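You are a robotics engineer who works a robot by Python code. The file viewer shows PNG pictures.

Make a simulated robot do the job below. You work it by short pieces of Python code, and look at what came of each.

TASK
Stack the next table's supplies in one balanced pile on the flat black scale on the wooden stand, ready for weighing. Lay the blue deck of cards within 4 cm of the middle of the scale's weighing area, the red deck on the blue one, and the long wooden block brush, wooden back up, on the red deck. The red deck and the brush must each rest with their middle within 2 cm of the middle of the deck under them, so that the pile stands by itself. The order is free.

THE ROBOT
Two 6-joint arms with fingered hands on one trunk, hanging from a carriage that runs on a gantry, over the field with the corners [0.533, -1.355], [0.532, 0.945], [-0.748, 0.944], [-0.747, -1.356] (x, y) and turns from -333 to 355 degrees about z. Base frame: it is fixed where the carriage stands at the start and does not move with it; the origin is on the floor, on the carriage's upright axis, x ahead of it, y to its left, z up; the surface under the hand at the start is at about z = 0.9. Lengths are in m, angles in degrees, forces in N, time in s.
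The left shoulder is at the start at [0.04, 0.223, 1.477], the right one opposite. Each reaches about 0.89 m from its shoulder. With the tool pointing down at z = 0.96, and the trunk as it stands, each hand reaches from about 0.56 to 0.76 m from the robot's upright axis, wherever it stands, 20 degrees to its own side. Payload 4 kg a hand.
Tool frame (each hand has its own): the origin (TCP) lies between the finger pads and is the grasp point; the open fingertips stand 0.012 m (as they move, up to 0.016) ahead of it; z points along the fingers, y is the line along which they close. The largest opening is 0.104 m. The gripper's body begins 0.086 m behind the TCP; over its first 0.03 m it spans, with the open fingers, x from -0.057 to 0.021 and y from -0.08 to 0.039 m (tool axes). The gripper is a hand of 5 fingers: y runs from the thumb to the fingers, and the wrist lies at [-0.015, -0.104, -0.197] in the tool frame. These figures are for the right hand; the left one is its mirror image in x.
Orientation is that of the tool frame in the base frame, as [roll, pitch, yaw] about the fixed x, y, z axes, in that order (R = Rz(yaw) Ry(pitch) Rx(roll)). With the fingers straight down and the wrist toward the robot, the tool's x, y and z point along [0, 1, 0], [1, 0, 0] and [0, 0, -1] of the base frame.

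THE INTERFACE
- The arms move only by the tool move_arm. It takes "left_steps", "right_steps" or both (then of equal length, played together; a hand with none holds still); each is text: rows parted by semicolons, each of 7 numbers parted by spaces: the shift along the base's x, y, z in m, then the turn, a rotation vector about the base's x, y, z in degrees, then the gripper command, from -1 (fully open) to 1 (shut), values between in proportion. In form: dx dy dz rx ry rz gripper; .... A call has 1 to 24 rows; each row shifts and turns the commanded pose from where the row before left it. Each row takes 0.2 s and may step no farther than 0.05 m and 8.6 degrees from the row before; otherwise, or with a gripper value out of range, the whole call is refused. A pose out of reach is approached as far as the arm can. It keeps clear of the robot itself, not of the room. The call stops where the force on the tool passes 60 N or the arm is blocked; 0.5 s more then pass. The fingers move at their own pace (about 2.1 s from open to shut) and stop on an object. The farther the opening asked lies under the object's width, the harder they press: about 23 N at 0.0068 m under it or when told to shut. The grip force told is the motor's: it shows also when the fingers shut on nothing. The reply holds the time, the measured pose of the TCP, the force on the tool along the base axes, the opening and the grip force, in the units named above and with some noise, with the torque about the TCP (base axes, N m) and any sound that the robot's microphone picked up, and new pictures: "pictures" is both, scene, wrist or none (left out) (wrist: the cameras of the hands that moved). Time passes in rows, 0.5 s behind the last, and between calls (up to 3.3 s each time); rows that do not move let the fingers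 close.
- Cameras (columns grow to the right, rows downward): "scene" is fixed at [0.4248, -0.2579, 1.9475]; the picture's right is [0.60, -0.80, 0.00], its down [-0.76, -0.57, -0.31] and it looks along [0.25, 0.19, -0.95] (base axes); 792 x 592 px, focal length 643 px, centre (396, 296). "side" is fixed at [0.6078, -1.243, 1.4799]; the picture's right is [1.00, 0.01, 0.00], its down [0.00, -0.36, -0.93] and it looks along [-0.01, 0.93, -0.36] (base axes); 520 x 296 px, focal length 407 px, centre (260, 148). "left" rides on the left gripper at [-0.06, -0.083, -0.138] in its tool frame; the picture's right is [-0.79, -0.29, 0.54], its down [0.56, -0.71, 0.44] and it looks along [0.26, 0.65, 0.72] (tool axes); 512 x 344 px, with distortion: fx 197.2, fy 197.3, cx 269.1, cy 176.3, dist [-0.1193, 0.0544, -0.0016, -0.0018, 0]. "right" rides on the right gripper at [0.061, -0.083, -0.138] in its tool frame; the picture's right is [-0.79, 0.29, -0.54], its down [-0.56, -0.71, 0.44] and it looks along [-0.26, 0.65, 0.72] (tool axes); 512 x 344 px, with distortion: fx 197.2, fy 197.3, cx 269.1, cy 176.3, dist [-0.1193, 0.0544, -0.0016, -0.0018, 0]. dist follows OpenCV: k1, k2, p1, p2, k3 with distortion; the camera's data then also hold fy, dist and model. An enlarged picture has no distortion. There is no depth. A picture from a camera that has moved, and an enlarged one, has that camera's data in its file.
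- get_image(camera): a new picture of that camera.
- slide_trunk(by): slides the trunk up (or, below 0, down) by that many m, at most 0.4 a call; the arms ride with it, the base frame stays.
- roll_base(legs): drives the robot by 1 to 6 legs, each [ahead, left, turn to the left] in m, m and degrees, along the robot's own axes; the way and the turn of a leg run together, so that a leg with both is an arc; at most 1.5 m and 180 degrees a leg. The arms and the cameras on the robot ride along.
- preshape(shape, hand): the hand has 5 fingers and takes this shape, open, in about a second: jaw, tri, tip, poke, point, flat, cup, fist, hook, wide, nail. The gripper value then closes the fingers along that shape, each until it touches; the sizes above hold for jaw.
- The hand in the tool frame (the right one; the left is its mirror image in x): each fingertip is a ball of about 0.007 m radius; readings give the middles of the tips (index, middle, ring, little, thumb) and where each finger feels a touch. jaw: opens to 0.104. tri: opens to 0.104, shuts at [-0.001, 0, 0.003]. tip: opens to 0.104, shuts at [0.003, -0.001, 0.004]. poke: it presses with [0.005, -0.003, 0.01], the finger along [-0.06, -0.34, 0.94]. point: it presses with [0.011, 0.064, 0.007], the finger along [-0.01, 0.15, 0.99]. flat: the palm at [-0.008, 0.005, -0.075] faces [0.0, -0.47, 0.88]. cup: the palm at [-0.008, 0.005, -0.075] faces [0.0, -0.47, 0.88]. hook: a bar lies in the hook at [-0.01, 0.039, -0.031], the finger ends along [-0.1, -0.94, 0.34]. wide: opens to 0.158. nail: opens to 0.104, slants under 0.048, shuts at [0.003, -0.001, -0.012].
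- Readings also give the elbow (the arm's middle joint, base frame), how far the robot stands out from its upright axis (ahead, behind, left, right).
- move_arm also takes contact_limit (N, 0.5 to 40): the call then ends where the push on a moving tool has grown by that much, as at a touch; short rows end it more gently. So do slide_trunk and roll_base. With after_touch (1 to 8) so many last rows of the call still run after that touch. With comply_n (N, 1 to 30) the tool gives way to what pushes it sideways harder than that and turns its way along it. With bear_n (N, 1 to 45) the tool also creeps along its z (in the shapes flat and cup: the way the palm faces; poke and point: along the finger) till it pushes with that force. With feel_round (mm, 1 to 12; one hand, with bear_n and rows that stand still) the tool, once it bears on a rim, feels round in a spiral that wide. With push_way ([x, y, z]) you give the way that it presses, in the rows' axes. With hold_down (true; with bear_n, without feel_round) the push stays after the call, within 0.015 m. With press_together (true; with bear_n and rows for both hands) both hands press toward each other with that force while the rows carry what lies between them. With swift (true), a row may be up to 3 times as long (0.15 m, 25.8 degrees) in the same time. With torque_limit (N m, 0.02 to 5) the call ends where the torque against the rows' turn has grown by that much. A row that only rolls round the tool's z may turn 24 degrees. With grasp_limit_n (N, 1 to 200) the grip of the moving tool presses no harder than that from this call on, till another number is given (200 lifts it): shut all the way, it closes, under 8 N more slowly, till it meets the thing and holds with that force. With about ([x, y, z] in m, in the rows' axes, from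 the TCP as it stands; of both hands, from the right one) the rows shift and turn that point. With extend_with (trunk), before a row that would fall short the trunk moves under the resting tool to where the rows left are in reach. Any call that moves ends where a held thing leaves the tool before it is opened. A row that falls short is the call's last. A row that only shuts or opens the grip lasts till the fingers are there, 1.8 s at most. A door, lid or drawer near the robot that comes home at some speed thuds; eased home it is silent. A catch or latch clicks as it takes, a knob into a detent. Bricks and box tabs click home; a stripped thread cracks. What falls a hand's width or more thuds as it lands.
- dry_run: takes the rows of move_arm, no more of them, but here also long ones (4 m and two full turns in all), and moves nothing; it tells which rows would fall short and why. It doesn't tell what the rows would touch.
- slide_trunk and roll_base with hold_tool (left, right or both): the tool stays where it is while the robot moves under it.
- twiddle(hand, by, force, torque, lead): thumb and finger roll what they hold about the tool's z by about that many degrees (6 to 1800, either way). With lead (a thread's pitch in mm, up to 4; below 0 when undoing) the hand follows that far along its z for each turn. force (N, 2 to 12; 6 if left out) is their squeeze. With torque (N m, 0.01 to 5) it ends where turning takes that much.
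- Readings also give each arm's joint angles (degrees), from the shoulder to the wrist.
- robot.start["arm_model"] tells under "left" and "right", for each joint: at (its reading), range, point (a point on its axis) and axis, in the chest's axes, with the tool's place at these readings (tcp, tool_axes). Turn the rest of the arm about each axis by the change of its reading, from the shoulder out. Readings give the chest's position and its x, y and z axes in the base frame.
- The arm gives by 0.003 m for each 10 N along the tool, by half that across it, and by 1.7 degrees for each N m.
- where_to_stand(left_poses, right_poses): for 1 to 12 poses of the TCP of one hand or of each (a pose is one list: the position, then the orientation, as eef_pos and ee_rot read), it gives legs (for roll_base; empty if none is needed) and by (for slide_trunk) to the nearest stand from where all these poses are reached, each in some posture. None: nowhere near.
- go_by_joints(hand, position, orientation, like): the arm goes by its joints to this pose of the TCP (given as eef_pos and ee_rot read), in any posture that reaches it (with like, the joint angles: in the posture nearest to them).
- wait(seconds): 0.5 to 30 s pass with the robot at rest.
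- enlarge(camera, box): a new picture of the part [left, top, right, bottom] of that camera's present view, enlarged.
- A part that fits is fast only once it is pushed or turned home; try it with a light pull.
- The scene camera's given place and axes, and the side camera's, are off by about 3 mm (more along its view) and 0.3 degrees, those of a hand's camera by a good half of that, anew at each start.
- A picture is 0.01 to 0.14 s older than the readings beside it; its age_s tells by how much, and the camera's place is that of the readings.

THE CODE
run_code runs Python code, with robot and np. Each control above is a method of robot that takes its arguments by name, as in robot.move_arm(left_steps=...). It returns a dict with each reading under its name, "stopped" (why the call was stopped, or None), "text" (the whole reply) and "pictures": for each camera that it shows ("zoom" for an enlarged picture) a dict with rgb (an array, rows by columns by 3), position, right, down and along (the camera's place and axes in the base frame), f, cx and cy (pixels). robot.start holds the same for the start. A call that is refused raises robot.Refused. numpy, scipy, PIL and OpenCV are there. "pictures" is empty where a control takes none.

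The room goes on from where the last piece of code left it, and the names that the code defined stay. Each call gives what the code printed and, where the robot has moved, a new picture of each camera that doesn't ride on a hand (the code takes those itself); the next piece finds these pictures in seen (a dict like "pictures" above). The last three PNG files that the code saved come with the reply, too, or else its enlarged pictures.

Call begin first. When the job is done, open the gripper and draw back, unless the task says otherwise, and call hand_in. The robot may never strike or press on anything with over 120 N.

Request:
begin()

```text
The code runs in /workdir/runs/start0.
t: 0.0
left_eef_pos: [0.6155, 0.1752, 1.1311]
left_ee_rot: [-179.9, -0.1, 90.0]
left_force: [0.2, 0.7, -0.1]
left_wrist_torque: [0.01, 0.03, 0.01]
left_gripper_width: 0.1036
left_gripper_force: 0.0
left_shape: jaw
left_fingertips: [[-0.0105, 0.0579, 0.0025], [0.0101, 0.0588, 0.0041], [0.0314, 0.0583, 0.0001], [0.0545, 0.055, -0.0183], [-0.0005, -0.0597, 0.0014]]
left_joint angles: [29.1, -15.0, 0.0, 90.5, -15.0, -82.6, -0.1]
left_elbow: [0.2284, 0.1335, 1.2021]
right_eef_pos: [0.5153, -0.2206, 1.1458]
right_ee_rot: [179.8, -0.1, 90.0]
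right_force: [-0.2, -0.6, 0.4]
right_wrist_torque: [0.05, 0.01, 0.02]
right_gripper_width: 0.1038
right_gripper_force: 0.1
right_shape: jaw
right_fingertips: [[0.0115, 0.0576, 0.0033], [-0.0099, 0.059, 0.0039], [-0.0314, 0.0591, 0.0007], [-0.0549, 0.0557, -0.0182], [-0.0001, -0.059, 0.0024]]
right_joint angles: [16.6, 18.1, 0.0, 114.4, -163.1, 92.7, -172.5]
right_elbow: [0.1615, -0.3296, 1.171]
trunk travel left (down, up): [-0.65, 0.15]
robot x, y, heading: [-0.0013, 0.0005, -0.1]
stands out: [0.691, 0.094, 0.291, 0.393]
chest position: [-0.0002, 0.0005, 1.4776]
chest axes: [[1.0, 0.0, 0.0], [0.0, 1.0, 0.0], [0.0, 0.0, 1.0]]
at 0 s; pictures: scene, side
```

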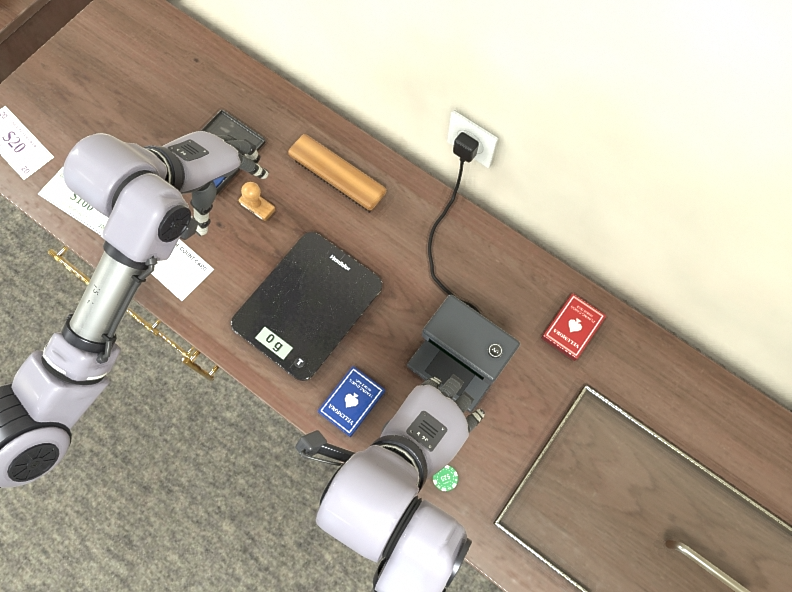

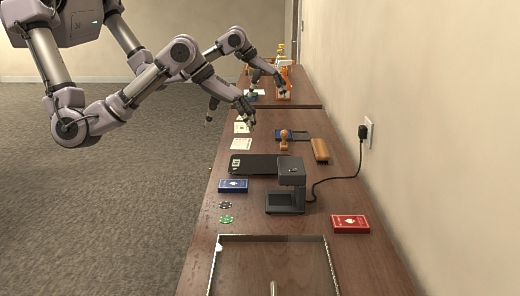

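```python
from PIL import Image
import cv2, json
print(robot.start.keys())
print(robot.start['pictures'].keys())
for k,v in robot.start['pictures'].items():
    print(k,{a:b for a,b in v.items() if a!='rgb'})
def save(p,name):
    Image.fromarray(np.asarray(p['rgb']).astype(np.uint8)).save(name)
z1=robot.enlarge(camera='scene',box=[215,215,415,445])['pictures']['zoom']; save(z1,'z1.png')
z2=robot.enlarge(camera='scene',box=[270,115,410,225])['pictures']['zoom']; save(z2,'z2.png')
z3=robot.enlarge(camera='side',box=[200,110,390,250])['pictures']['zoom']; save(z3,'z3.png')
for z in (z1,z2,z3): print({a:b for a,b in z.items() if a!='rgb'}, z['rgb'].shape)
print(robot.start['arm_model'])
```

```text
dict_keys(['stopped', 'text', 't', 'left_eef_pos', 'left_ee_rot', 'left_force', 'left_wrist_torque', 'left_gripper_width', 'left_gripper_force', 'left_shape', 'left_fingertips', 'left_joint angles', 'left_elbow', 'right_eef_pos', 'right_ee_rot', 'right_force', 'right_wrist_torque', 'right_gripper_width', 'right_gripper_force', 'right_shape', 'right_fingertips', 'right_joint angles', 'right_elbow', 'trunk travel left (down, up)', 'robot x, y, heading', 'stands out', 'chest position', 'chest axes', 'pictures', 'arm_model'])
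dict_keys(['scene', 'right', 'left', 'side'])
scene {'position': array([ 0.4248, -0.2579,  1.9475]), 'right': array([ 0.6008, -0.7994,  0.    ]), 'down': array([-0.759 , -0.5704, -0.314 ]), 'along': array([ 0.251 ,  0.1886, -0.9494]), 'f': 643.2, 'cx': 396.0, 'cy': 296.0, 'age_s': 0.024}
right {'position': array([ 0.4317, -0.1611,  1.2843]), 'right': array([ 0.2844, -0.7914,  0.541 ]), 'down': array([-0.7064, -0.5545, -0.4399]), 'along': array([ 0.6482, -0.257 , -0.7168]), 'f': 197.2, 'cx': 269.1, 'cy': 176.3, 'fy': 197.3, 'dist': array([-0.1193,  0.0544, -0.0016, -0.0018,  0.    ]), 'model': 'radial', 'age_s': 0.047}
left {'position': array([0.5333, 0.1136, 1.2688]), 'right': array([-0.2862, -0.7901, -0.5421]), 'down': array([-0.7073,  0.5559, -0.4366]), 'along': array([ 0.6463,  0.2585, -0.718 ]), 'f': 197.2, 'cx': 269.1, 'cy': 176.3, 'fy': 197.3, 'dist': array([-0.1193,  0.0544, -0.0016, -0.0018,  0.    ]), 'model': 'radial', 'age_s': 0.043}
side {'position': array([ 0.6078, -1.243 ,  1.4799]), 'right': array([0.9999, 0.013 , 0.    ]), 'down': array([ 0.0047, -0.3619, -0.9322]), 'along': array([-0.0121,  0.9321, -0.362 ]), 'f': 406.6, 'cx': 260.0, 'cy': 148.0, 'age_s': 0.023}
{'position': array([ 0.4248, -0.2579,  1.9475]), 'right': array([ 0.6008, -0.7994,  0.    ]), 'down': array([-0.759 , -0.5704, -0.314 ]), 'along': array([ 0.251 ,  0.1886, -0.9494]), 'f': 1655.6, 'cx': 604.5, 'cy': 208.5, 'age_s': 0.024} (592, 792, 3)
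{'position': array([ 0.4248, -0.2579,  1.9475]), 'right': array([ 0.6008, -0.7994,  0.    ]), 'down': array([-0.759 , -0.5704, -0.314 ]), 'along': array([ 0.251 ,  0.1886, -0.9494]), 'f': 3461.7, 'cx': 697.4, 'cy': 974.1, 'age_s': 0.024} (592, 792, 3)
{'position': array([ 0.6078, -1.243 ,  1.4799]), 'right': array([0.9999, 0.013 , 0.    ]), 'down': array([ 0.0047, -0.3619, -0.9322]), 'along': array([-0.0121,  0.9321, -0.362 ]), 'f': 859.7, 'cx': 186.0, 'cy': 80.3, 'age_s': 0.023} (296, 520, 3)
{'left': {'at': [29.09, -15.0, 0.0, 90.52, -14.98, -82.6, -0.12], 'range': [[-66.0, 170.0], [-23.0, 147.0], [0.0, 0.0], [2.0, 144.0], [-164.0, 164.0], [-115.0, 115.0], [-172.0, 172.0]], 'point': [[0.04, 0.1524, 0.0], [0.04, 0.223, 0.0], [0.0885, 0.1963, -0.0871], [0.2281, 0.1339, -0.2757], [0.3285, 0.1263, -0.2523], [0.511, 0.1894, -0.1487], [0.5441, 0.1894, -0.1926]], 'axis': [[0.0, -1.0, 0.0], [0.8738, 0.0, 0.4862], [0.0, 0.0, 0.0], [-0.1258, -0.9659, 0.2262], [-0.8695, -0.0023, -0.4938], [0.0019, -1.0, 0.0014], [-0.6017, 0.0, 0.7987]], 'slides': [False, False, False, False, False, False, False], 'tcp': [0.6154, 0.1744, -0.346], 'tool_axes': [[-0.0002, 1.0, -0.0001], [1.0, 0.0002, -0.0002], [-0.0002, -0.0001, -1.0]]}, 'right': {'at': [16.61, 18.06, 0.0, 114.39, -163.05, 92.72, -172.46], 'range': [[-66.0, 170.0], [-23.0, 147.0], [0.0, 0.0], [2.0, 144.0], [-164.0, 164.0], [-115.0, 115.0], [-172.0, 172.0]], 'point': [[0.04, -0.1523, 0.0], [0.04, -0.223, 0.0], [0.0681, -0.255, -0.094], [0.1625, -0.3297, -0.3049], [0.2572, -0.3256, -0.2635], [0.4105, -0.2366, -0.1346], [0.4437, -0.2366, -0.1784]], 'axis': [[0.0, -1.0, 0.0], [-0.9583, 0.0, -0.2859], [0.0, 0.0, 0.0], [-0.0886, -0.9508, 0.297], [0.7606, 0.128, 0.6365], [-0.1027, 0.9918, -0.0767], [0.6042, 0.001, -0.7968]], 'slides': [False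, False, False, False, False, False, False], 'tcp': [0.5156, -0.2213, -0.3315], 'tool_axes': [[0.0019, 1.0, 0.0027], [1.0, -0.0019, 0.003], [0.003, 0.0027, -1.0]]}}
at 0 s; pictures: z1.png, z2.png, z3.png
```

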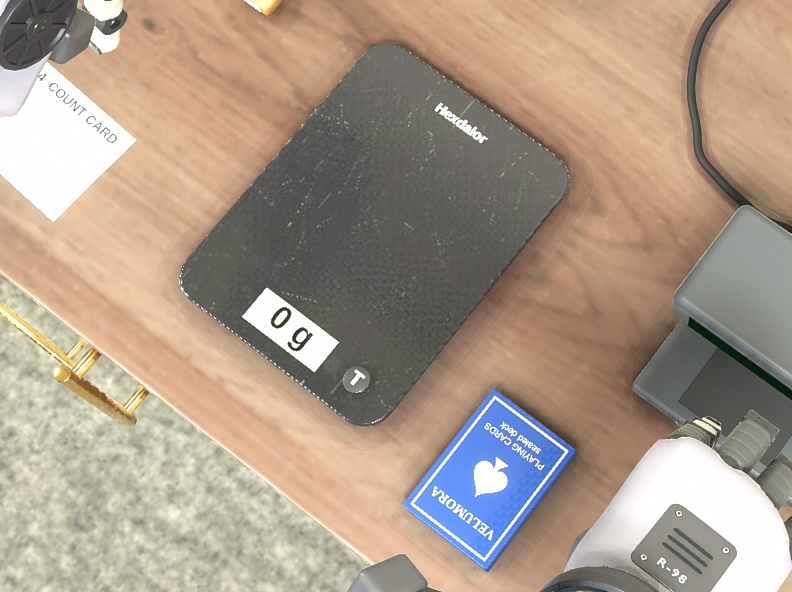

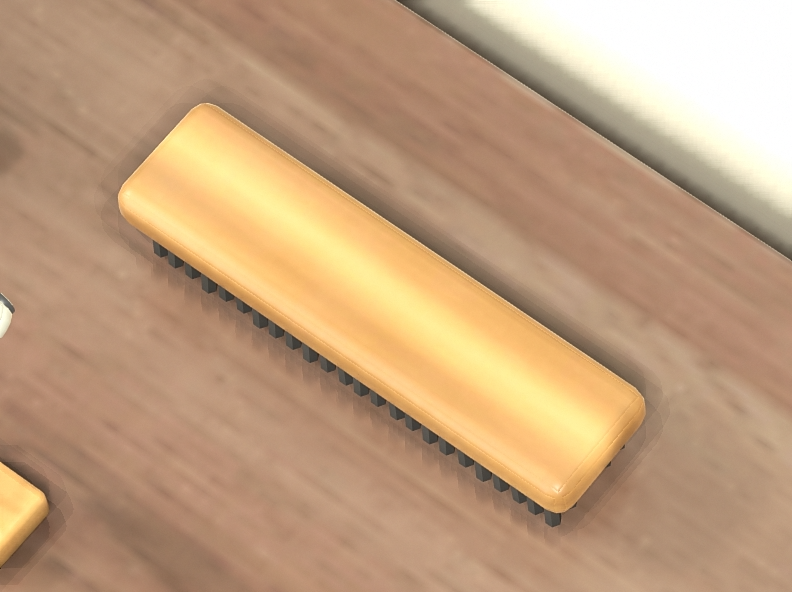

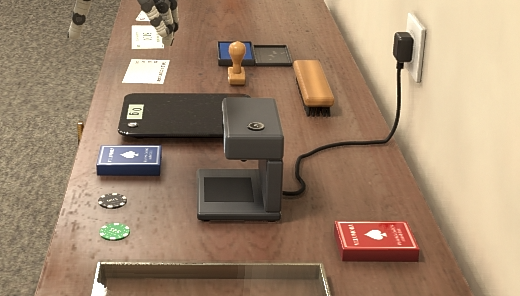

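```python
Z={}
def zoom(cam,box,name):
    p=robot.enlarge(camera=cam,box=box)['pictures']['zoom']; Z[name]=p
    im=Image.fromarray(np.asarray(p['rgb']).astype(np.uint8))
    im.save(name+'.png'); return p
def ray(p,u,v):
    if 'dist' in p and p.get('dist') is not None and np.any(p['dist']):
        K=np.array([[p['f'],0,p['cx']],[0,p.get('fy',p['f']),p['cy']],[0,0,1.]])
        x,y=cv2.undistortPoints(np.array([[[u,v]]],float),K,np.array(p['dist'],float))[0,0]
    else:
        x=(u-p['cx'])/p['f']; y=(v-p['cy'])/p['f']
    d=np.array(p['along'])+x*np.array(p['right'])+y*np.array(p['down'])
    return np.array(p['position'],float),d/np.linalg.norm(d)
def atz(p,u,v,z):
    o,d=ray(p,u,v); return o+d*(z-o[2])/d[2]
def tri(obs):
    A=np.zeros((3,3));b=np.zeros(3);R=[]
    for p,u,v in obs:
        o,d=ray(p,u,v);M=np.eye(3)-np.outer(d,d);A+=M;b+=M@o;R.append((o,M))
    X=np.linalg.solve(A,b)
    return X,[float(np.linalg.norm(M@(X-o))) for o,M in R]
def proj(p,X):
    d=np.array(X,float)-np.array(p['position']); 
    c=np.array([d@np.array(p['right']),d@np.array(p['down']),d@np.array(p['along'])])
    if 'dist' in p and p.get('dist') is not None and np.any(p['dist']):
        K=np.array([[p['f'],0,p['cx']],[0,p.get('fy',p['f']),p['cy']],[0,0,1.]])
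        return cv2.projectPoints(c[None],np.zeros(3),np.zeros(3),K,np.array(p['dist'],float))[0][0,0]
    return np.array([p['cx']+p['f']*c[0]/c[2],p['cy']+p['f']*c[1]/c[2]])
np.set_printoptions(precision=4,suppress=True)
Z['z1']=z1;Z['z2']=z2;Z['z3']=z3
zoom('scene',[510,275,642,375],'red_s')
zoom('side',[310,195,397,245],'red_d')
zoom('side',[205,150,292,200],'blue_d')
```

```text
at 0 s; pictures: red_s.png, red_d.png, blue_d.png
```

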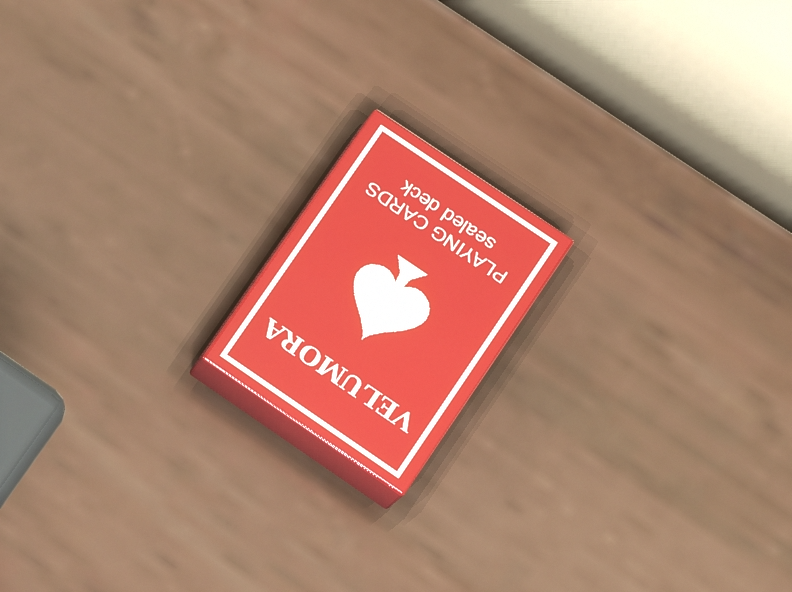

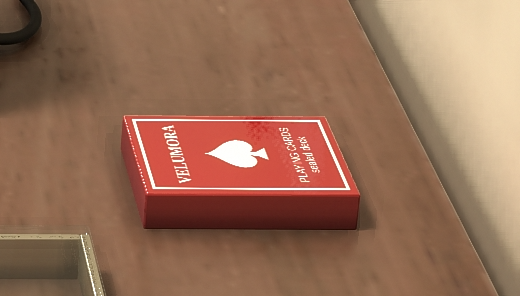

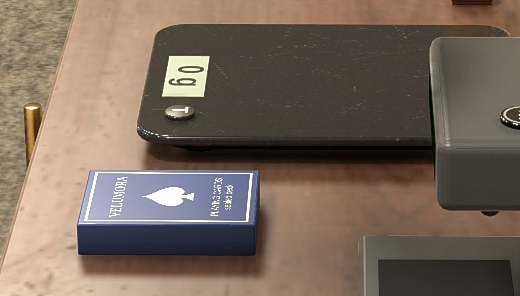

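```python
red=[tri([(Z['red_s'],*a),(Z['red_d'],*b)]) for a,b in [((376,110),(326,116)),((573,240),(360,194)),((402,493),(147,194)),((203,357),(124,116))]]
blue=[tri([(Z['z1'],*a),(Z['blue_d'],*b)]) for a,b in [((495,389),(258,170)),((577,449),(256,224)),((487,570),(77,224)),((404,507),(90,170))]]
for r in red+blue: print(r)
print('red c',np.mean([r[0] for r in red],0),'blue c',np.mean([r[0] for r in blue],0))
print('T',tri([(Z['z1'],357,378),(Z['blue_d'],180,110)]))
print('disp',tri([(Z['z1'],243,323),(Z['blue_d'],168,56)]),tri([(Z['z1'],315,373),(Z['blue_d'],162,97)]))
print('red bottom',tri([(Z['red_s'],389,508),(Z['red_d'],145,229)]))
zoom('side',[280,125,367,175],'brush_d')
zoom('side',[220,135,320,192],'scale_d')
for k in ['left','right']:
    p=robot.get_image(camera=k)['pictures'][k]; Z[k+'0']=p
im=np.concatenate([Z['left0']['rgb'],Z['right0']['rgb']],1); Image.fromarray(im.astype(np.uint8)).save('w.png')
```

```text
(array([ 0.877 , -0.289 ,  0.9201]), [0.0014658021095021385, 0.001465802109502394])
(array([ 0.8771, -0.3538,  0.9202]), [0.001755473426253632, 0.0017554734262539423])
(array([ 0.7864, -0.354 ,  0.9196]), [0.0018672239264546813, 0.0018672239264544723])
(array([ 0.7862, -0.2892,  0.9196]), [0.0017991369552250276, 0.0017991369552250972])
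(array([ 0.5569, -0.0709,  0.9199]), [0.0021180171761970065, 0.002118017176197141])
(array([ 0.5581, -0.1352,  0.92  ]), [0.001730727686158472, 0.0017307276861581984])
(array([ 0.4662, -0.1362,  0.9197]), [0.0016902909741978122, 0.0016902909741978544])
(array([ 0.4657, -0.0716,  0.9195]), [0.0013868716819843976, 0.0013868716819843677])
red c [ 0.8317 -0.3215  0.9199] blue c [ 0.5117 -0.1035  0.9198]
T (array([0.5098, 0.0026, 0.922 ]), [0.002175860468184644, 0.002175860468184758])
disp (array([0.4954, 0.0843, 0.9205]), [0.0006446504351119308, 0.0006446504351119431]) (array([0.4972, 0.0267, 0.9193]), [0.0016156514041394776, 0.0016156514041395888])
red bottom (array([ 0.7866, -0.3549,  0.9027]), [0.0018805144749503382, 0.0018805144749502384])
at 0 s; pictures: brush_d.png, scale_d.png, w.png
```

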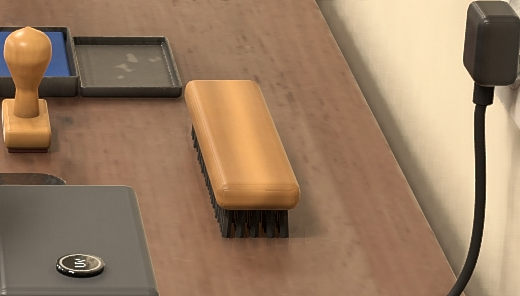

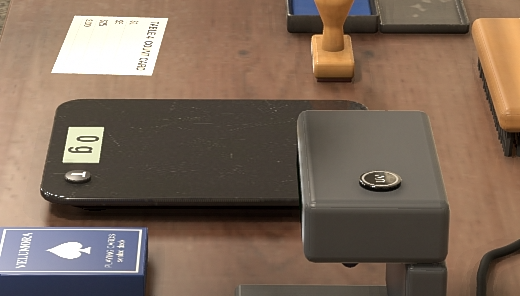

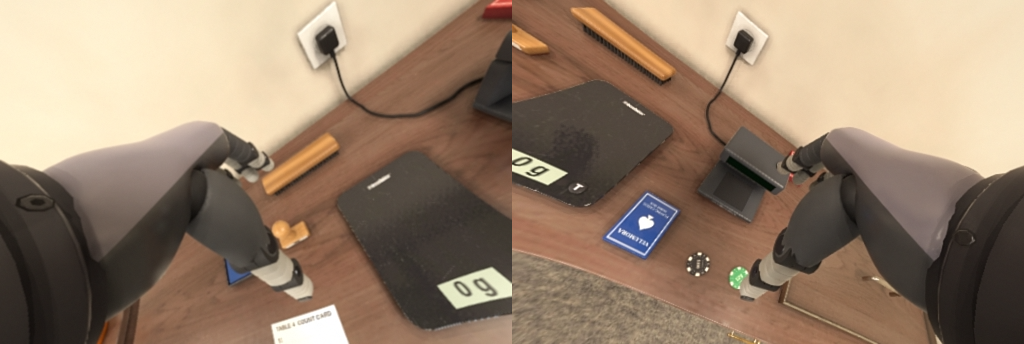

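```python
p=Z['z1']
for n,uv in dict(e_left1=(200,247),e_left2=(350,62),e_far1=(410,48),e_far2=(555,153),e_r1=(560,203),e_r2=(400,402),e_n1=(345,416),e_n2=(195,303),disp1=(266,288),disp2=(338,339),T=(357,378),logo=(461,123)).items():
    print(n,atz(p,*uv,0.92))
p=Z['z2']
for z in (0.935,0.94):
  print([atz(p,*uv,z) for uv in [(205,100),(648,395),(560,505),(117,195)]])
print('bristle corner',tri([(Z['z2'],553,526),(Z['brush_d'],222,237)]))
print('near corner -x -y top',tri([(Z['z2'],558,490),(Z['brush_d'],221,187)]))
print('corner +x -y top',tri([(Z['z2'],638,397),(Z['brush_d'],294,187)]))
print('corner -x +y top',tri([(Z['z2'],128,191),(Z['brush_d'],189,82)]))
print('corner +x +y top',tri([(Z['z2'],206,105),(Z['brush_d'],254,82)]))
S=robot.start['pictures']['scene'];D=robot.start['pictures']['side']
print('lamp btn',tri([(S,495,350),(Z['scale_d'],380,179)]))
print('lamp corners',[atz(S,*uv,1.0) for uv in [(450,294),(519,343),(494,380),(423,331)]])
print('wall',atz(Z['red_s'],440,0,0.901),atz(Z['red_s'],790,235,0.901),atz(Z['z2'],400,0,0.901))
print('plug',tri([(S,464,146),(Z['z3'],402,45)]))
print('stamp',tri([(S,251,190),(Z['brush_d'],27,45)]))
print('tray', atz(S,587,386,0.93), atz(S,497,523,0.93), tri([(S,587,386),(Z['z3'],321,264)]))
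```

```text
e_left1 [0.5178 0.1402 0.92  ]
e_left2 [0.6765 0.1456 0.92  ]
e_far1 [0.7088 0.1198 0.92  ]
e_far2 [ 0.7077 -0.0044  0.92  ]
e_r1 [ 0.682  -0.0282  0.92  ]
e_r2 [ 0.5166 -0.028   0.92  ]
e_n1 [ 0.4889 -0.006   0.92  ]
e_n2 [0.4875 0.1179 0.92  ]
disp1 [0.5225 0.088  0.92  ]
disp2 [0.5244 0.0293 0.92  ]
T [0.5122 0.0035 0.92  ]
logo [0.687  0.0585 0.92  ]
[array([0.8404, 0.2615, 0.935 ]), array([0.8418, 0.0756, 0.935 ]), array([0.7933, 0.0744, 0.935 ]), array([0.7948, 0.2618, 0.935 ])]
[array([0.8384, 0.2589, 0.94  ]), array([0.8398, 0.074 , 0.94  ]), array([0.7914, 0.0728, 0.94  ]), array([0.7929, 0.2592, 0.94  ])]
bristle corner (array([0.7952, 0.082 , 0.9024]), [0.002299121230065384, 0.0022991212300655316])
near corner -x -y top (array([0.793 , 0.0771, 0.9371]), [0.003101733526396275, 0.003101733526396298])
corner +x -y top (array([0.8356, 0.0767, 0.9373]), [0.002565661341391577, 0.0025656613413916804])
corner -x +y top (array([0.7934, 0.2577, 0.9378]), [0.0034783259618905377, 0.0034783259618905464])
corner +x +y top (array([0.8354, 0.2582, 0.9375]), [0.0024769601604570524, 0.002476960160456961])
lamp btn (array([ 0.6859, -0.2414,  1.0299]), [0.0019435557069294046, 0.001943555706929289])
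lamp corners [array([ 0.7283, -0.1348,  1.    ]), array([ 0.7273, -0.2637,  1.    ]), array([ 0.6577, -0.2653,  1.    ]), array([ 0.6551, -0.1363,  1.    ])]
wall [ 0.9272 -0.2866  0.901 ] [ 0.9262 -0.4046  0.901 ] [0.9267 0.2499 0.901 ]
plug (array([ 0.9177, -0.019 ,  1.064 ]), [0.002387134054914528, 0.002387134054914621])
stamp (array([0.6847, 0.2473, 0.9664]), [0.0029546569884995612, 0.002954656988499922])
tray [ 0.7559 -0.3896  0.93  ] [ 0.4992 -0.3906  0.93  ] (array([ 0.7555, -0.3906,  0.9225]), [0.002678325046432725, 0.002678325046432677])
at 0 s; pictures: none, as the robot has not moved
```

```python
from scipy.spatial.transform import Rotation as Rot
from scipy.optimize import least_squares
AM=robot.start['arm_model']
def fk(hand,q,full=False):
    m=AM[hand]; R=np.eye(3); t=np.zeros(3); pts=[]
    for i in range(7):
        a=np.array(m['axis'][i],float); p=np.array(m['point'][i],float)
        pts.append(R@p+t)
        if np.linalg.norm(a)<1e-6: continue
        Ri=Rot.from_rotvec(a/np.linalg.norm(a)*np.radians(q[i]-m['at'][i])).as_matrix()
        t=R@(p-Ri@p)+t; R=R@Ri
    P=R@np.array(m['tcp'])+t; T=R@np.array(m['tool_axes']).T
    return (P,T,pts) if full else (P,T)
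def RPY(r): return Rot.from_euler('xyz',r,degrees=True).as_matrix()
def ik(hand,pos,rpy,chest=(0,0,1.4776),head=0,seeds=None):
    Rc=RPY([0,0,head]); P=Rc.T@(np.array(pos)-np.array(chest)); T=Rc.T@RPY(rpy)
    idx=[0,1,3,4,5,6]; rg=np.array(AM[hand]['range'])[idx]
    def full(x):
        q=np.zeros(7); q[idx]=x; return q
    def f(x):
        p,t=fk(hand,full(x)); return np.r_[p-P,0.2*Rot.from_matrix(t@T.T).as_rotvec()]
    out=[]
    for s in seeds or [[25,10,90,0,-80,0],[25,10,90,-150,80,-150],[25,10,90,150,80,150],[25,30,90,60,-60,60],[25,30,90,-60,-60,-60]]:
        r=least_squares(f,s,bounds=(rg[:,0],rg[:,1]),x_scale=50)
        if r.cost<1e-6 and not any(np.allclose(full(r.x),o,atol=1) for o in out): out.append(full(r.x))
    return out
np.set_printoptions(precision=4,suppress=True,linewidth=160)
for chest in [(0,0,1.4776),(0.1,0,1.4776),(0.1,0.1,1.4776),(0.1,0.2,1.4776),(0.0,0.2,1.4776),(0.2,0.1,1.4776),(0.25,0.0,1.4776),(0.3,0.0,1.4776)]:
    print('chest',chest)
    for n,pos,yaw in [('blue',(0.5117,-0.1035,0.92),180),('blueup',(0.5117,-0.1035,1.05),180),('scale90',(0.612,0.057,0.94),90),('scale180',(0.612,0.057,0.94),180),('red',(0.8317,-0.3215,0.92),180),('brush',(0.8155,0.167,0.93),90)]:
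        s=ik('right',pos,[180,0,yaw],chest,seeds=[[25,10,90,0,-80,0],[25,30,90,60,-60,60]])
        print('  ',n,[np.round(x).tolist() for x in s])
```

```text
chest (0, 0, 1.4776)
   blue [[26.0, -7.0, 0.0, 64.0, 30.0, -88.0, -87.0]]
   blueup [[26.0, -9.0, 0.0, 88.0, 30.0, -109.0, -75.0]]
   scale90 []
   scale180 []
   red []
   brush []
chest (0.1, 0, 1.4776)
   blue [[7.0, -10.0, 0.0, 90.0, 27.0, -96.0, -86.0]]
   blueup []
   scale90 []
   scale180 []
   red []
   brush []
chest (0.1, 0.1, 1.4776)
   blue [[7.0, 5.0, 0.0, 91.0, 43.0, -96.0, -85.0]]
   blueup [[9.0, 9.0, 0.0, 113.0, 51.0, -112.0, -67.0]]
   scale90 []
   scale180 [[26.0, -15.0, 0.0, 66.0, 24.0, -88.0, -84.0]]
   red []
   brush []
chest (0.1, 0.2, 1.4776)
   blue [[8.0, 20.0, 0.0, 86.0, 57.0, -94.0, -89.0]]
   blueup [[8.0, 30.0, 0.0, 108.0, 70.0, -103.0, -69.0]]
   scale90 [[5.0, -19.0, 0.0, 87.0, -20.0, -55.0, 1.0]]
   scale180 [[25.0, -3.0, 0.0, 70.0, 34.0, -93.0, -86.0]]
   red []
   brush []
chest (0.0, 0.2, 1.4776)
   blue [[30.0, 14.0, 0.0, 55.0, 49.0, -92.0, -99.0]]
   blueup [[27.0, 19.0, 0.0, 83.0, 57.0, -108.0, -79.0]]
   scale90 [[23.0, -14.0, 0.0, 63.0, -18.0, -49.0, 9.0]]
   scale180 []
   red []
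   brush []
chest (0.2, 0.1, 1.4776)
   blue [[-10.0, 8.0, 0.0, 109.0, 45.0, -96.0, -83.0]]
   blueup [[-8.0, 14.0, 0.0, 131.0, 55.0, -109.0, -62.0]]
   scale90 []
   scale180 [[7.0, -20.0, 0.0, 91.0, 18.0, -96.0, -85.0]]
   red []
   brush []
chest (0.25, 0.0, 1.4776)
   blue [[-18.0, -15.0, 0.0, 114.0, 22.0, -99.0, -91.0]]
   blueup []
   scale90 []
   scale180 []
   red []
   brush []
chest (0.3, 0.0, 1.4776)
   blue [[-26.0, -17.0, 0.0, 120.0, 21.0, -97.0, -95.0]]
   blueup []
   scale90 []
   scale180 []
   red [[39.0, 15.0, 0.0, 40.0, 48.0, -89.0, -105.0]]
   brush []
at 0 s; pictures: none, as the robot has not moved
```

```python
ST=dict(robot.start); G={'left':-1.0,'right':-1.0}
def upd(r):
    for k,v in r.items():
        if k not in('pictures','text'): ST[k]=v
    return r
def show(r,hand):
    print('stop',r.get('stopped'),'| pos',r[hand+'_eef_pos'],'rot',r[hand+'_ee_rot'],'F',r[hand+'_force'],'T',r[hand+'_wrist_torque'],'w',r[hand+'_gripper_width'],'gf',r[hand+'_gripper_force'],'q',r[hand+'_joint angles'])
    for l in r['text'].split('\n'):
        if any(s in l.lower() for s in ('sound','heard','touch','short','thud','click','left the')): print('   ',l)
def gw(w): return float(np.clip(1-2*w/0.104,-1,1))
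def rows_to(hand,pos=None,rpy=None,g=None,step=0.03,astep=6,tail=0):
    p0=np.array(ST[hand+'_eef_pos']); R0=RPY(ST[hand+'_ee_rot'])
    d=np.zeros(3) if pos is None else np.array(pos)-p0
    rv=np.zeros(3) if rpy is None else np.degrees(Rot.from_matrix(RPY(rpy)@R0.T).as_rotvec())
    n=int(max(1,np.ceil(np.linalg.norm(d)/step),np.ceil(np.linalg.norm(rv)/astep)))
    if g is None: g=G[hand]
    rows=[list(d/n)+list(rv/n)+[g]]*n+[[0]*6+[g]]*tail
    return rows,g
def fmt(rows): return '; '.join(' '.join('%.5f'%x for x in r) for r in rows)
def goto(hand,pos=None,rpy=None,g=None,step=0.03,astep=6,tail=0,quiet=False,**kw):
    rows,g=rows_to(hand,pos,rpy,g,step,astep,tail); G[hand]=g
    for i in range(0,len(rows),24):
        r=upd(robot.move_arm(**{hand+'_steps':fmt(rows[i:i+24])},**kw))
        if r.get('stopped'): break
    if not quiet: show(r,hand)
    return r
def dry(hand,pos=None,rpy=None):
    rows,g=rows_to(hand,pos,rpy,None,0.05,8.5)
    print(robot.dry_run(**{hand+'_steps':fmt(rows)})['text'])
dry('right',None,[180,0,179])
print(robot.where_to_stand(right_poses=[[0.5117,-0.1035,0.92,180,0,180],[0.5117,-0.1035,1.0,180,0,180],[0.612,0.057,0.94,180,0,90],[0.612,0.057,1.02,180,0,90]])['text'])
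print(robot.where_to_stand(right_poses=[[0.8317,-0.3215,0.92,180,0,180],[0.8317,-0.3215,1.1,180,0,180]])['text'])
for yaw in (90,120,135,150):
  print(yaw,ik('right',[0.5,-0.22,1.15],[180,0,yaw]))
```

```text
right hand would fall short: row 1, 2, 3, 4, 5, 6, 7, 8, 9, 10, 11 (row 1: joint 4, 6 at its end (1 is at the shoulder); short by 0.001 m and 8.0 degrees; another posture of the arm reaches the last pose; with extend_with the robot looks for a place from which the rows are in reach)
right fingertips at the last pose, as now bent (base frame): [[0.506, -0.163, 1.142], [0.527, -0.163, 1.141], [0.548, -0.163, 1.145], [0.572, -0.167, 1.163], [0.514, -0.28, 1.144]]
legs: [[0.0, 0.0, 15.0]]
by: -0.1
legs: [[0.375, -0.075, 0.0]]
by: -0.1
90 [array([ 15.1283, -13.0801,   0.    , 118.8191, -12.1922, -96.2737,  -6.3015]), array([  15.1465,   18.9429,    0.    ,  117.6707, -162.4099,   94.4669, -171.3096])]
120 [array([  16.77  ,    0.7263,    0.    ,  119.7956,   18.6873, -102.6857,  -20.2944])]
135 [array([  18.719 ,    6.5034,    0.    ,  117.5207,   32.8418, -104.9209,  -27.9445])]
150 [array([  21.6366,   10.1582,    0.    ,  113.5233,   44.3037, -108.1815,  -37.4377])]
at 0 s; pictures: scene, side
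```

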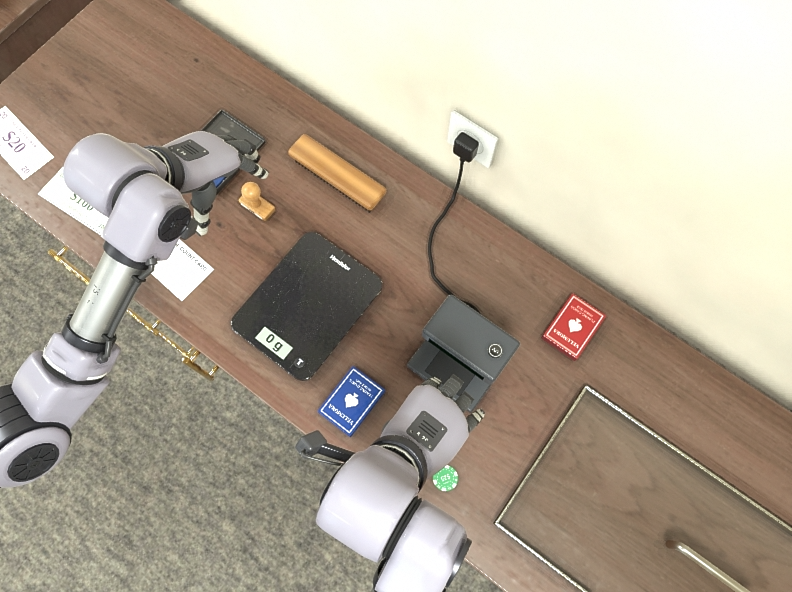

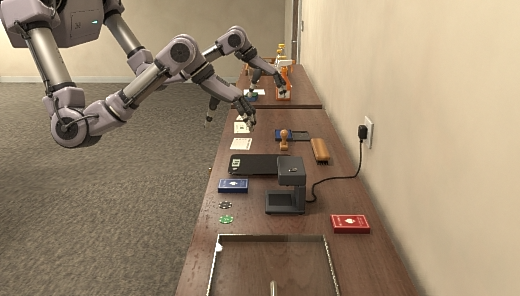

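```python
r=upd(robot.roll_base(legs=[[-0.15,0,0]])); print(r['robot x, y, heading'], r['stopped'])
ch=np.array(r['chest position']); print(ch)
try:
    r=upd(robot.go_by_joints(hand='right',position=[ch[0]+0.5,-0.22,1.15],orientation=[180,0,135],like=[18.7,6.5,0,117.5,32.8,-104.9,-27.9]))
    print(r['text'])
except robot.Refused as e: print('refused',e)
```

```text
[-0.1478, 0.0011, -0.1] None
[-0.1513 -0.0011  1.4774]
t: 8.2
left_eef_pos: [0.4648, 0.1737, 1.1308]
left_ee_rot: [-179.9, -0.1, 89.9]
left_force: [0.4, 0.2, -0.2]
left_wrist_torque: [0.01, -0.06, 0.0]
left_gripper_width: 0.1034
left_gripper_force: 0.1
left_shape: jaw
left_fingertips: [[-0.0105, 0.0579, 0.0025], [0.0101, 0.0588, 0.0041], [0.0314, 0.0583, 0.0001], [0.0545, 0.055, -0.0183], [-0.0005, -0.0597, 0.0014]]
left_joint angles: [29.1, -15.0, 0.0, 90.5, -15.0, -82.6, -0.1]
left_elbow: [0.0782, 0.1364, 1.2043]
right_eef_pos: [0.3496, -0.2205, 1.1513]
right_ee_rot: [179.9, -0.1, 135.0]
right_force: [-0.2, -0.8, 0.4]
right_wrist_torque: [-0.02, 0.0, 0.02]
right_gripper_width: 0.1037
right_gripper_force: 0.1
right_shape: jaw
right_fingertips: [[0.0115, 0.0576, 0.0033], [-0.0099, 0.059, 0.0039], [-0.0314, 0.0591, 0.0007], [-0.0549, 0.0557, -0.0182], [-0.0001, -0.059, 0.0024]]
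right_joint angles: [18.8, 6.4, 0.0, 117.4, 32.9, -105.1, -27.9]
right_elbow: [0.0275, -0.2614, 1.1623]
trunk travel left (down, up): [-0.65, 0.15]
robot x, y, heading: [-0.1483, 0.0011, -0.1]
stands out: [0.691, 0.094, 0.291, 0.355]
chest position: [-0.1516, -0.0011, 1.4774]
chest axes: [[1.0, -0.0015, 0.0001], [0.0015, 1.0, 0.0], [-0.0001, 0.0, 1.0]]
at 8 s; pictures: scene, side
```

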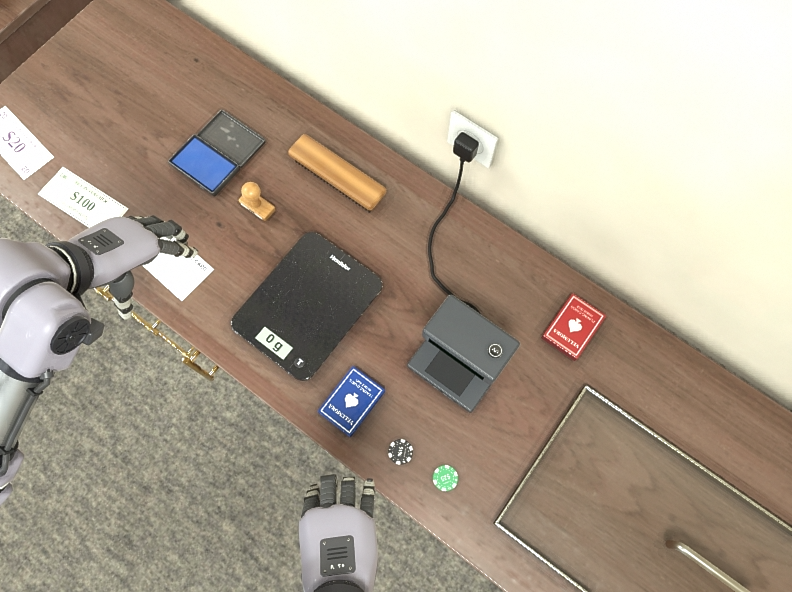

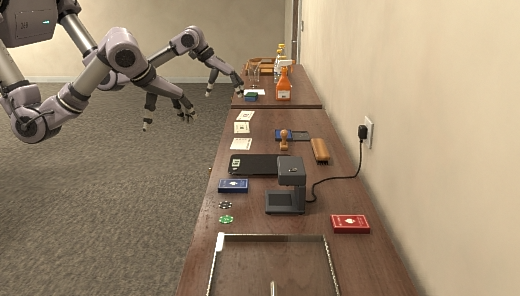

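```python
BASE=dict(seen)
print(ik('left',[0.5,0.28,1.14],[180,0,90]))
dry('left',[0.35,0.28,1.14],[180,0,90])
goto('left',[0.35,0.28,1.14],[180,0,90])
for w in (0.09,0.08,0.065,0.047):
    r=goto('right',g=gw(w),tail=2,quiet=True); print(w,r['right_gripper_width'],r['right_fingertips'])
r=goto('right',g=gw(0.088),tail=3)
print('chips',atz(BASE['scene'],400,451,0.904),atz(BASE['scene'],445,478,0.904))
print('lamp base',atz(BASE['scene'],407,366,0.915),atz(BASE['scene'],470,411,0.915))
print('lamp top',[atz(BASE['scene'],*uv,1.028) for uv in [(450,294),(519,343),(494,380),(423,331)]])
```

```text
[array([ 13.0019,   2.489 ,   0.    , 119.6849,   2.2907, -95.6576,   1.2407]), array([  13.173 ,   32.1102,    0.    ,  113.1148, -150.8254,   86.1324, -167.9221])]
every row is in reach
left fingertips at the last pose, as now bent (base frame): [[0.409, 0.269, 1.137], [0.41, 0.29, 1.136], [0.409, 0.311, 1.14], [0.405, 0.335, 1.158], [0.291, 0.28, 1.138]]
stop None | pos [0.3501, 0.2789, 1.1406] rot [180.0, -0.1, 89.9] F [0.6, -0.2, -0.6] T [-0.01, 0.0, 0.02] w 0.1034 gf 0.0 q [13.1, 2.2, 0.0, 119.6, 2.0, -95.6, 1.1]
0.09 0.0943 [[0.0098, 0.0492, 0.0064], [-0.0103, 0.0522, 0.004], [-0.0305, 0.0534, 0.0005], [-0.0527, 0.0479, -0.015], [-0.0002, -0.0534, 0.0029]]
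0.08 0.0806 [[0.0096, 0.0471, 0.0037], [-0.01, 0.0468, 0.0035], [-0.03, 0.0478, -0.0001], [-0.0528, 0.0465, -0.0136], [0.001, -0.0482, 0.003]]
0.065 0.065 [[0.0088, 0.0389, 0.004], [-0.0107, 0.0396, 0.0041], [-0.0287, 0.0402, -0.0006], [-0.0506, 0.0398, -0.0119], [-0.0004, -0.0397, 0.0036]]
0.047 0.0464 [[0.0076, 0.0299, 0.0049], [-0.0098, 0.0316, 0.0041], [-0.0289, 0.0308, 0.0002], [-0.0498, 0.0313, -0.012], [0.0001, -0.0305, 0.0029]]
stop None | pos [0.3486, -0.2195, 1.1498] rot [179.9, -0.1, 135.0] F [-0.1, -0.3, -0.2] T [0.01, 0.01, 0.03] w 0.0889 gf 0.0 q [18.8, 6.3, 0.0, 117.6, 32.8, -105.1, -27.9]
chips [ 0.4979 -0.2109  0.904 ] [ 0.5072 -0.2918  0.904 ]
lamp base [ 0.6124 -0.1394  0.915 ] [ 0.6142 -0.2634  0.915 ]
lamp top [array([ 0.7193, -0.1384,  1.028 ]), array([ 0.7184, -0.2635,  1.028 ]), array([ 0.6508, -0.265 ,  1.028 ]), array([ 0.6483, -0.1399,  1.028 ])]
at 18 s; pictures: scene, side
```

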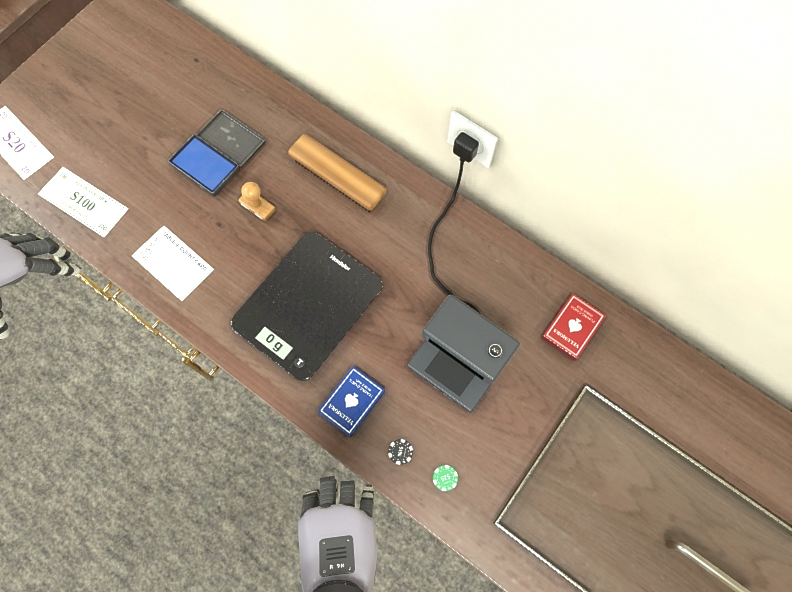

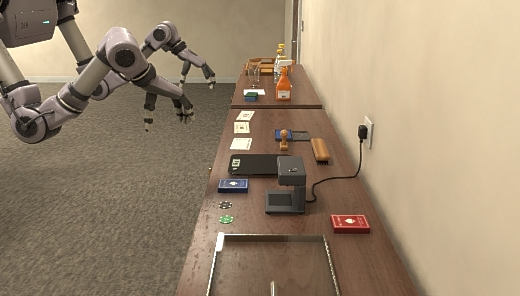

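```python
BASE=dict(seen)
print('bottle base',atz(BASE['side'],283,100,0.9))
c=(0.07,0.24,1.4776)
for pos,yaw in [((0.5117,-0.1035,0.915),180),((0.5117,-0.1035,1.05),180),((0.612,0.057,0.93),90),((0.612,0.057,1.08),90),((0.56,-0.02,1.0),135)]:
    print(pos,yaw,[np.round(x).tolist() for x in ik('right',pos,[180,0,yaw],c,seeds=[[25,10,90,0,-80,0]])])
x,y,h=ST['robot x, y, heading']
r=upd(robot.roll_base(legs=[[c[0]-x,c[1]-y,0]])); print(r['robot x, y, heading'],r['chest position'], r['stopped']); show(r,'right')
dry('right',[0.5117,-0.1035,1.03],[180,0,180])
```

```text
bottle base [0.7089 1.0024 0.9   ]
(0.5117, -0.1035, 0.915) 180 [[16.0, 22.0, 0.0, 73.0, 58.0, -94.0, -95.0]]
(0.5117, -0.1035, 1.05) 180 [[14.0, 32.0, 0.0, 97.0, 71.0, -104.0, -75.0]]
(0.612, 0.057, 0.93) 90 [[10.0, -12.0, 0.0, 81.0, -13.0, -54.0, 2.0]]
(0.612, 0.057, 1.08) 90 [[15.0, -17.0, 0.0, 103.0, -16.0, -80.0, -4.0]]
(0.56, -0.02, 1.0) 135 [[8.0, 12.0, 0.0, 102.0, 37.0, -81.0, -40.0]]
[0.0683, 0.2358, 0.0] [0.0679, 0.236, 1.4772] None
stop None | pos [0.5686, 0.0182, 1.15] rot [-179.9, -0.2, 135.3] F [0.7, -0.3, 0.3] T [-0.01, 0.02, 0.01] w 0.0889 gf 0.1 q [18.8, 6.3, 0.0, 117.6, 32.8, -105.1, -27.9]
every row is in reach
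right fingertips at the last pose, as now bent (base frame): [[0.501, -0.053, 1.026], [0.521, -0.053, 1.026], [0.541, -0.053, 1.03], [0.564, -0.055, 1.045], [0.511, -0.156, 1.027]]
at 20 s; pictures: scene, side
```

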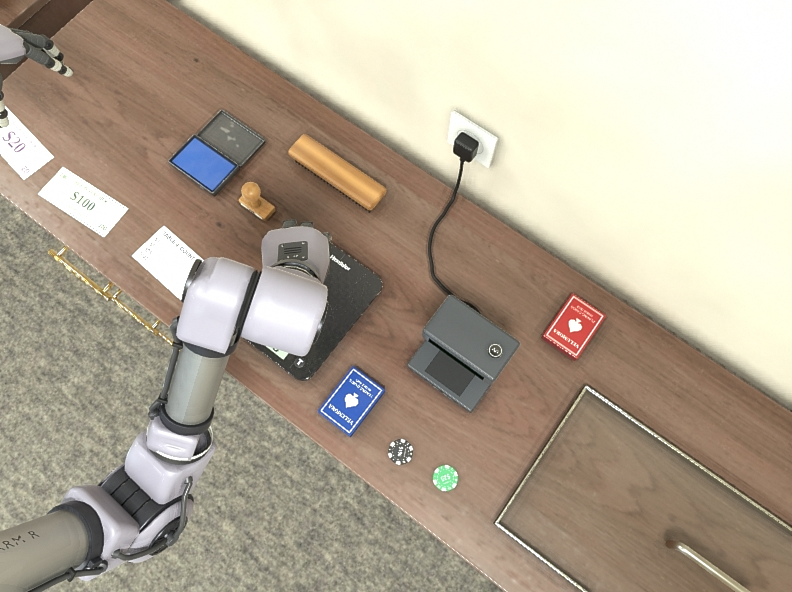

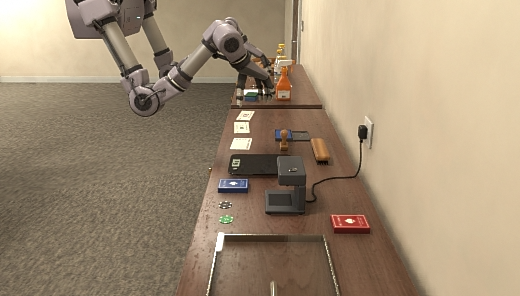

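```python
goto('right',[0.5117,-0.1035,1.05],[180,0,180])
goto('right',[0.5117,-0.1035,0.975],[180,0,180],step=0.02,tail=1)
def wrist(hand,name,pts=(),scale=2):
    p=robot.get_image(camera=hand)['pictures'][hand]; Z[name]=p
    im=cv2.resize(np.asarray(p['rgb']).astype(np.uint8),None,fx=scale,fy=scale,interpolation=cv2.INTER_CUBIC)
    for X in pts:
        u,v=proj(p,X); cv2.circle(im,(int(round(u*scale)),int(round(v*scale))),3,(0,255,0),-1)
    Image.fromarray(im).save(name+'.png'); return p
def zoomw(cam,pts,name,m=25,mark=True):
    p0=robot.get_image(camera=cam)['pictures'][cam]
    uv=np.array([proj(p0,X) for X in pts]); H,W=p0['rgb'].shape[:2]
    box=[int(max(0,uv[:,0].min()-m)),int(max(0,uv[:,1].min()-m)),int(min(W,uv[:,0].max()+m)),int(min(H,uv[:,1].max()+m))]
    p=zoom(cam,box,name)
    im=np.ascontiguousarray(np.asarray(p['rgb']).astype(np.uint8))
    if mark:
        for X in pts:
            u,v=proj(p,X); cv2.circle(im,(int(round(u)),int(round(v))),2,(0,255,0),-1)
    Image.fromarray(im).save(name+'.png'); return p
bp=[b[0] for b in blue]
wrist('right','w1',bp); p=zoomw('right',bp,'w1z'); print([proj(p,X) for X in bp])
```

```text
stop None | pos [0.5092, -0.105, 1.0505] rot [179.7, -0.2, 180.0] F [0.9, -0.2, 1.0] T [-0.02, 0.0, -0.02] w 0.0889 gf 0.1 q [14.0, 31.7, 0.0, 97.4, 71.4, -103.4, -74.0]
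stop None | pos [0.5127, -0.1014, 0.9751] rot [-179.9, 0.2, 179.9] F [-0.7, 1.0, -0.2] T [0.03, -0.02, -0.02] w 0.0889 gf 0.0 q [14.1, 25.4, 0.0, 85.6, 62.4, -98.8, -85.3]
[array([372.866, 149.506]), array([337.5558, 277.5479]), array([147.5025, 181.9785]), array([224.7222,  58.0804])]
at 23 s; pictures: scene, side, w1.png, w1z.png
```

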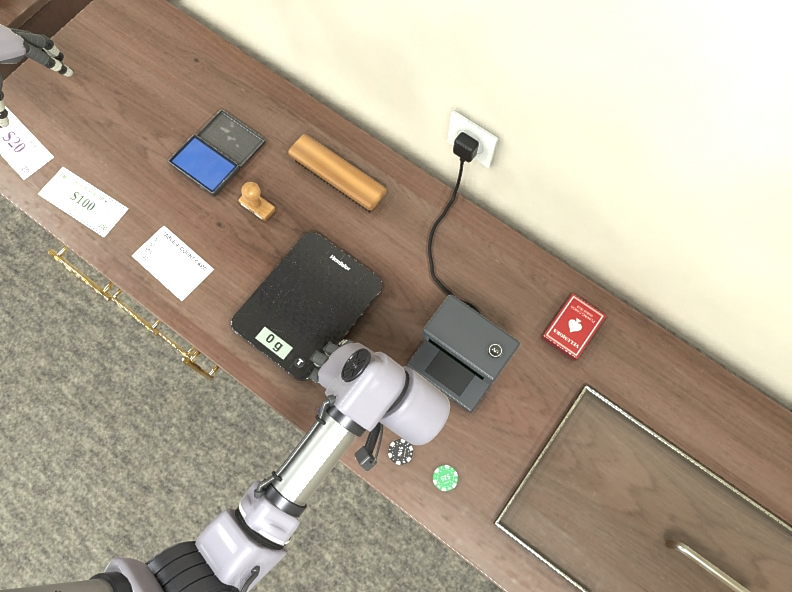

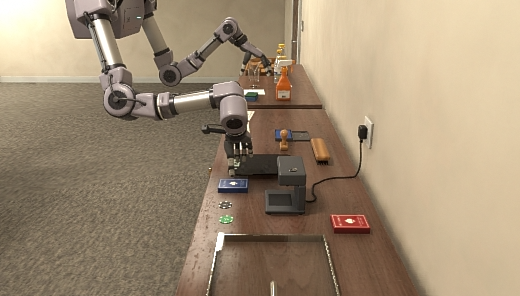

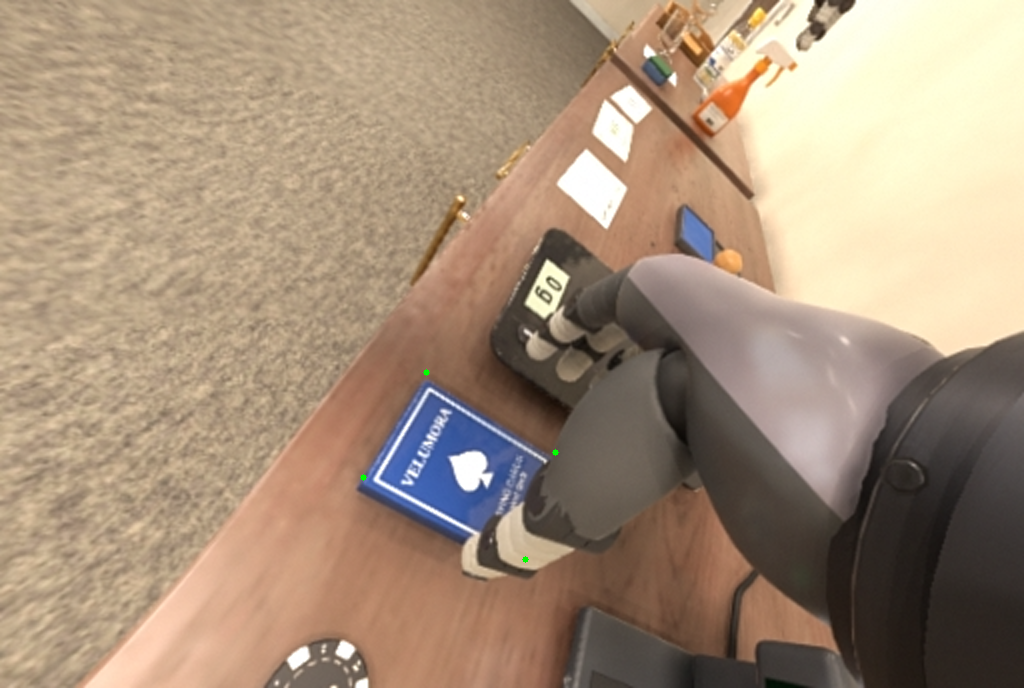

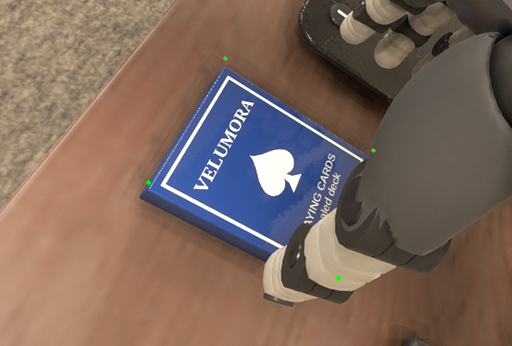

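```python
p=Z['w1z']
for z in (0.9195,0.918,0.916):
    print(z,atz(p,225,68,z),atz(p,145,191,z))
print(bp[3],bp[2])
print(tri([(p,225,68),(Z['z1'],404,507)]),tri([(p,145,191),(Z['z1'],487,570)]))
print(tri([(p,225,68),(Z['z1'],404,507),(Z['blue_d'],90,170)]),tri([(p,145,191),(Z['z1'],487,570),(Z['blue_d'],77,224)]))
R=RPY(ST['right_ee_rot']);tips=[np.array(ST['right_eef_pos'])+R@np.array(t) for t in ST['right_fingertips']]
print(tips)
zoomw('side',tips+bp,'s1',m=8)
```

```text
0.9195 [ 0.4683 -0.0761  0.9195] [ 0.4672 -0.1394  0.9195]
0.918 [ 0.4685 -0.0752  0.918 ] [ 0.4673 -0.1391  0.918 ]
0.916 [ 0.4686 -0.0741  0.916 ] [ 0.4675 -0.1386  0.916 ]
[ 0.4657 -0.0716  0.9195] [ 0.4662 -0.1362  0.9197]
(array([ 0.4685, -0.0693,  0.9077]), [0.00088157870351515, 0.0008815787035152549]) (array([ 0.4693, -0.1326,  0.8913]), [0.00023018644242469482, 0.00023018644242479735])
(array([ 0.4667, -0.0734,  0.9195]), [0.0028709502567851476, 0.0020861156824121996, 0.002219812313597883]) (array([ 0.4666, -0.1379,  0.9204]), [0.0017863090334447093, 0.0022409589383263254, 0.0018621775885260337])
[array([ 0.5024, -0.0505,  0.9707]), array([ 0.5231, -0.0501,  0.971 ]), array([ 0.5425, -0.0514,  0.9747]), array([ 0.5662, -0.0525,  0.9898]), array([ 0.5126, -0.1533,  0.9724])]
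at 23 s; pictures: s1.png
```

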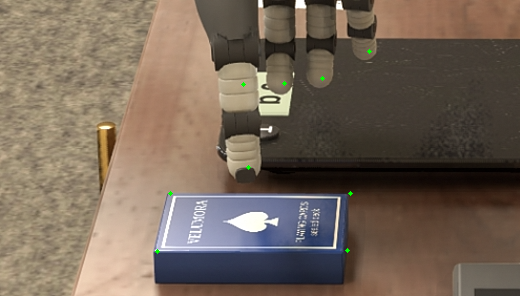

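```python
goto('right',[0.513,-0.1062,0.94],[180,0,180],step=0.012,tail=1,contact_limit=5)
goto('right',[0.513,-0.1062,0.916],[180,0,180],step=0.005,tail=1,contact_limit=4)
print(ST['right_fingertips'])
wrist('right','w2')
zoom('side',[200,150,287,200],'s2');
```

```text
stop None | pos [0.5139, -0.1069, 0.9382] rot [-179.8, 0.1, 179.9] F [0.2, 0.7, 0.4] T [-0.03, 0.03, -0.01] w 0.0889 gf 0.0 q [15.3, 23.5, 0.0, 77.6, 59.7, -95.8, -91.4]
stop stopped in row 4 (right hand): the force on the tool changed by as much as was asked; the commanded pose now lies on the row's line, as far along as the tool got | pos [0.5126, -0.1073, 0.9285] rot [-179.8, 0.1, 179.7] F [0.3, -0.5, 1.5] T [-0.08, 0.01, 0.01] w 0.0881 gf 0.0 q [15.6, 22.8, 0.0, 75.5, 58.7, -94.6, -93.0]
    right_touch: [-, -, -, -, [0.0007, -0.0533, 0.009]]
[[0.0104, 0.0509, 0.0043], [-0.0103, 0.0513, 0.004], [-0.0297, 0.0501, 0.0004], [-0.0535, 0.049, -0.0146], [0.0, -0.0519, 0.0028]]
at 27 s; pictures: scene, side, w2.png, s2.png
```

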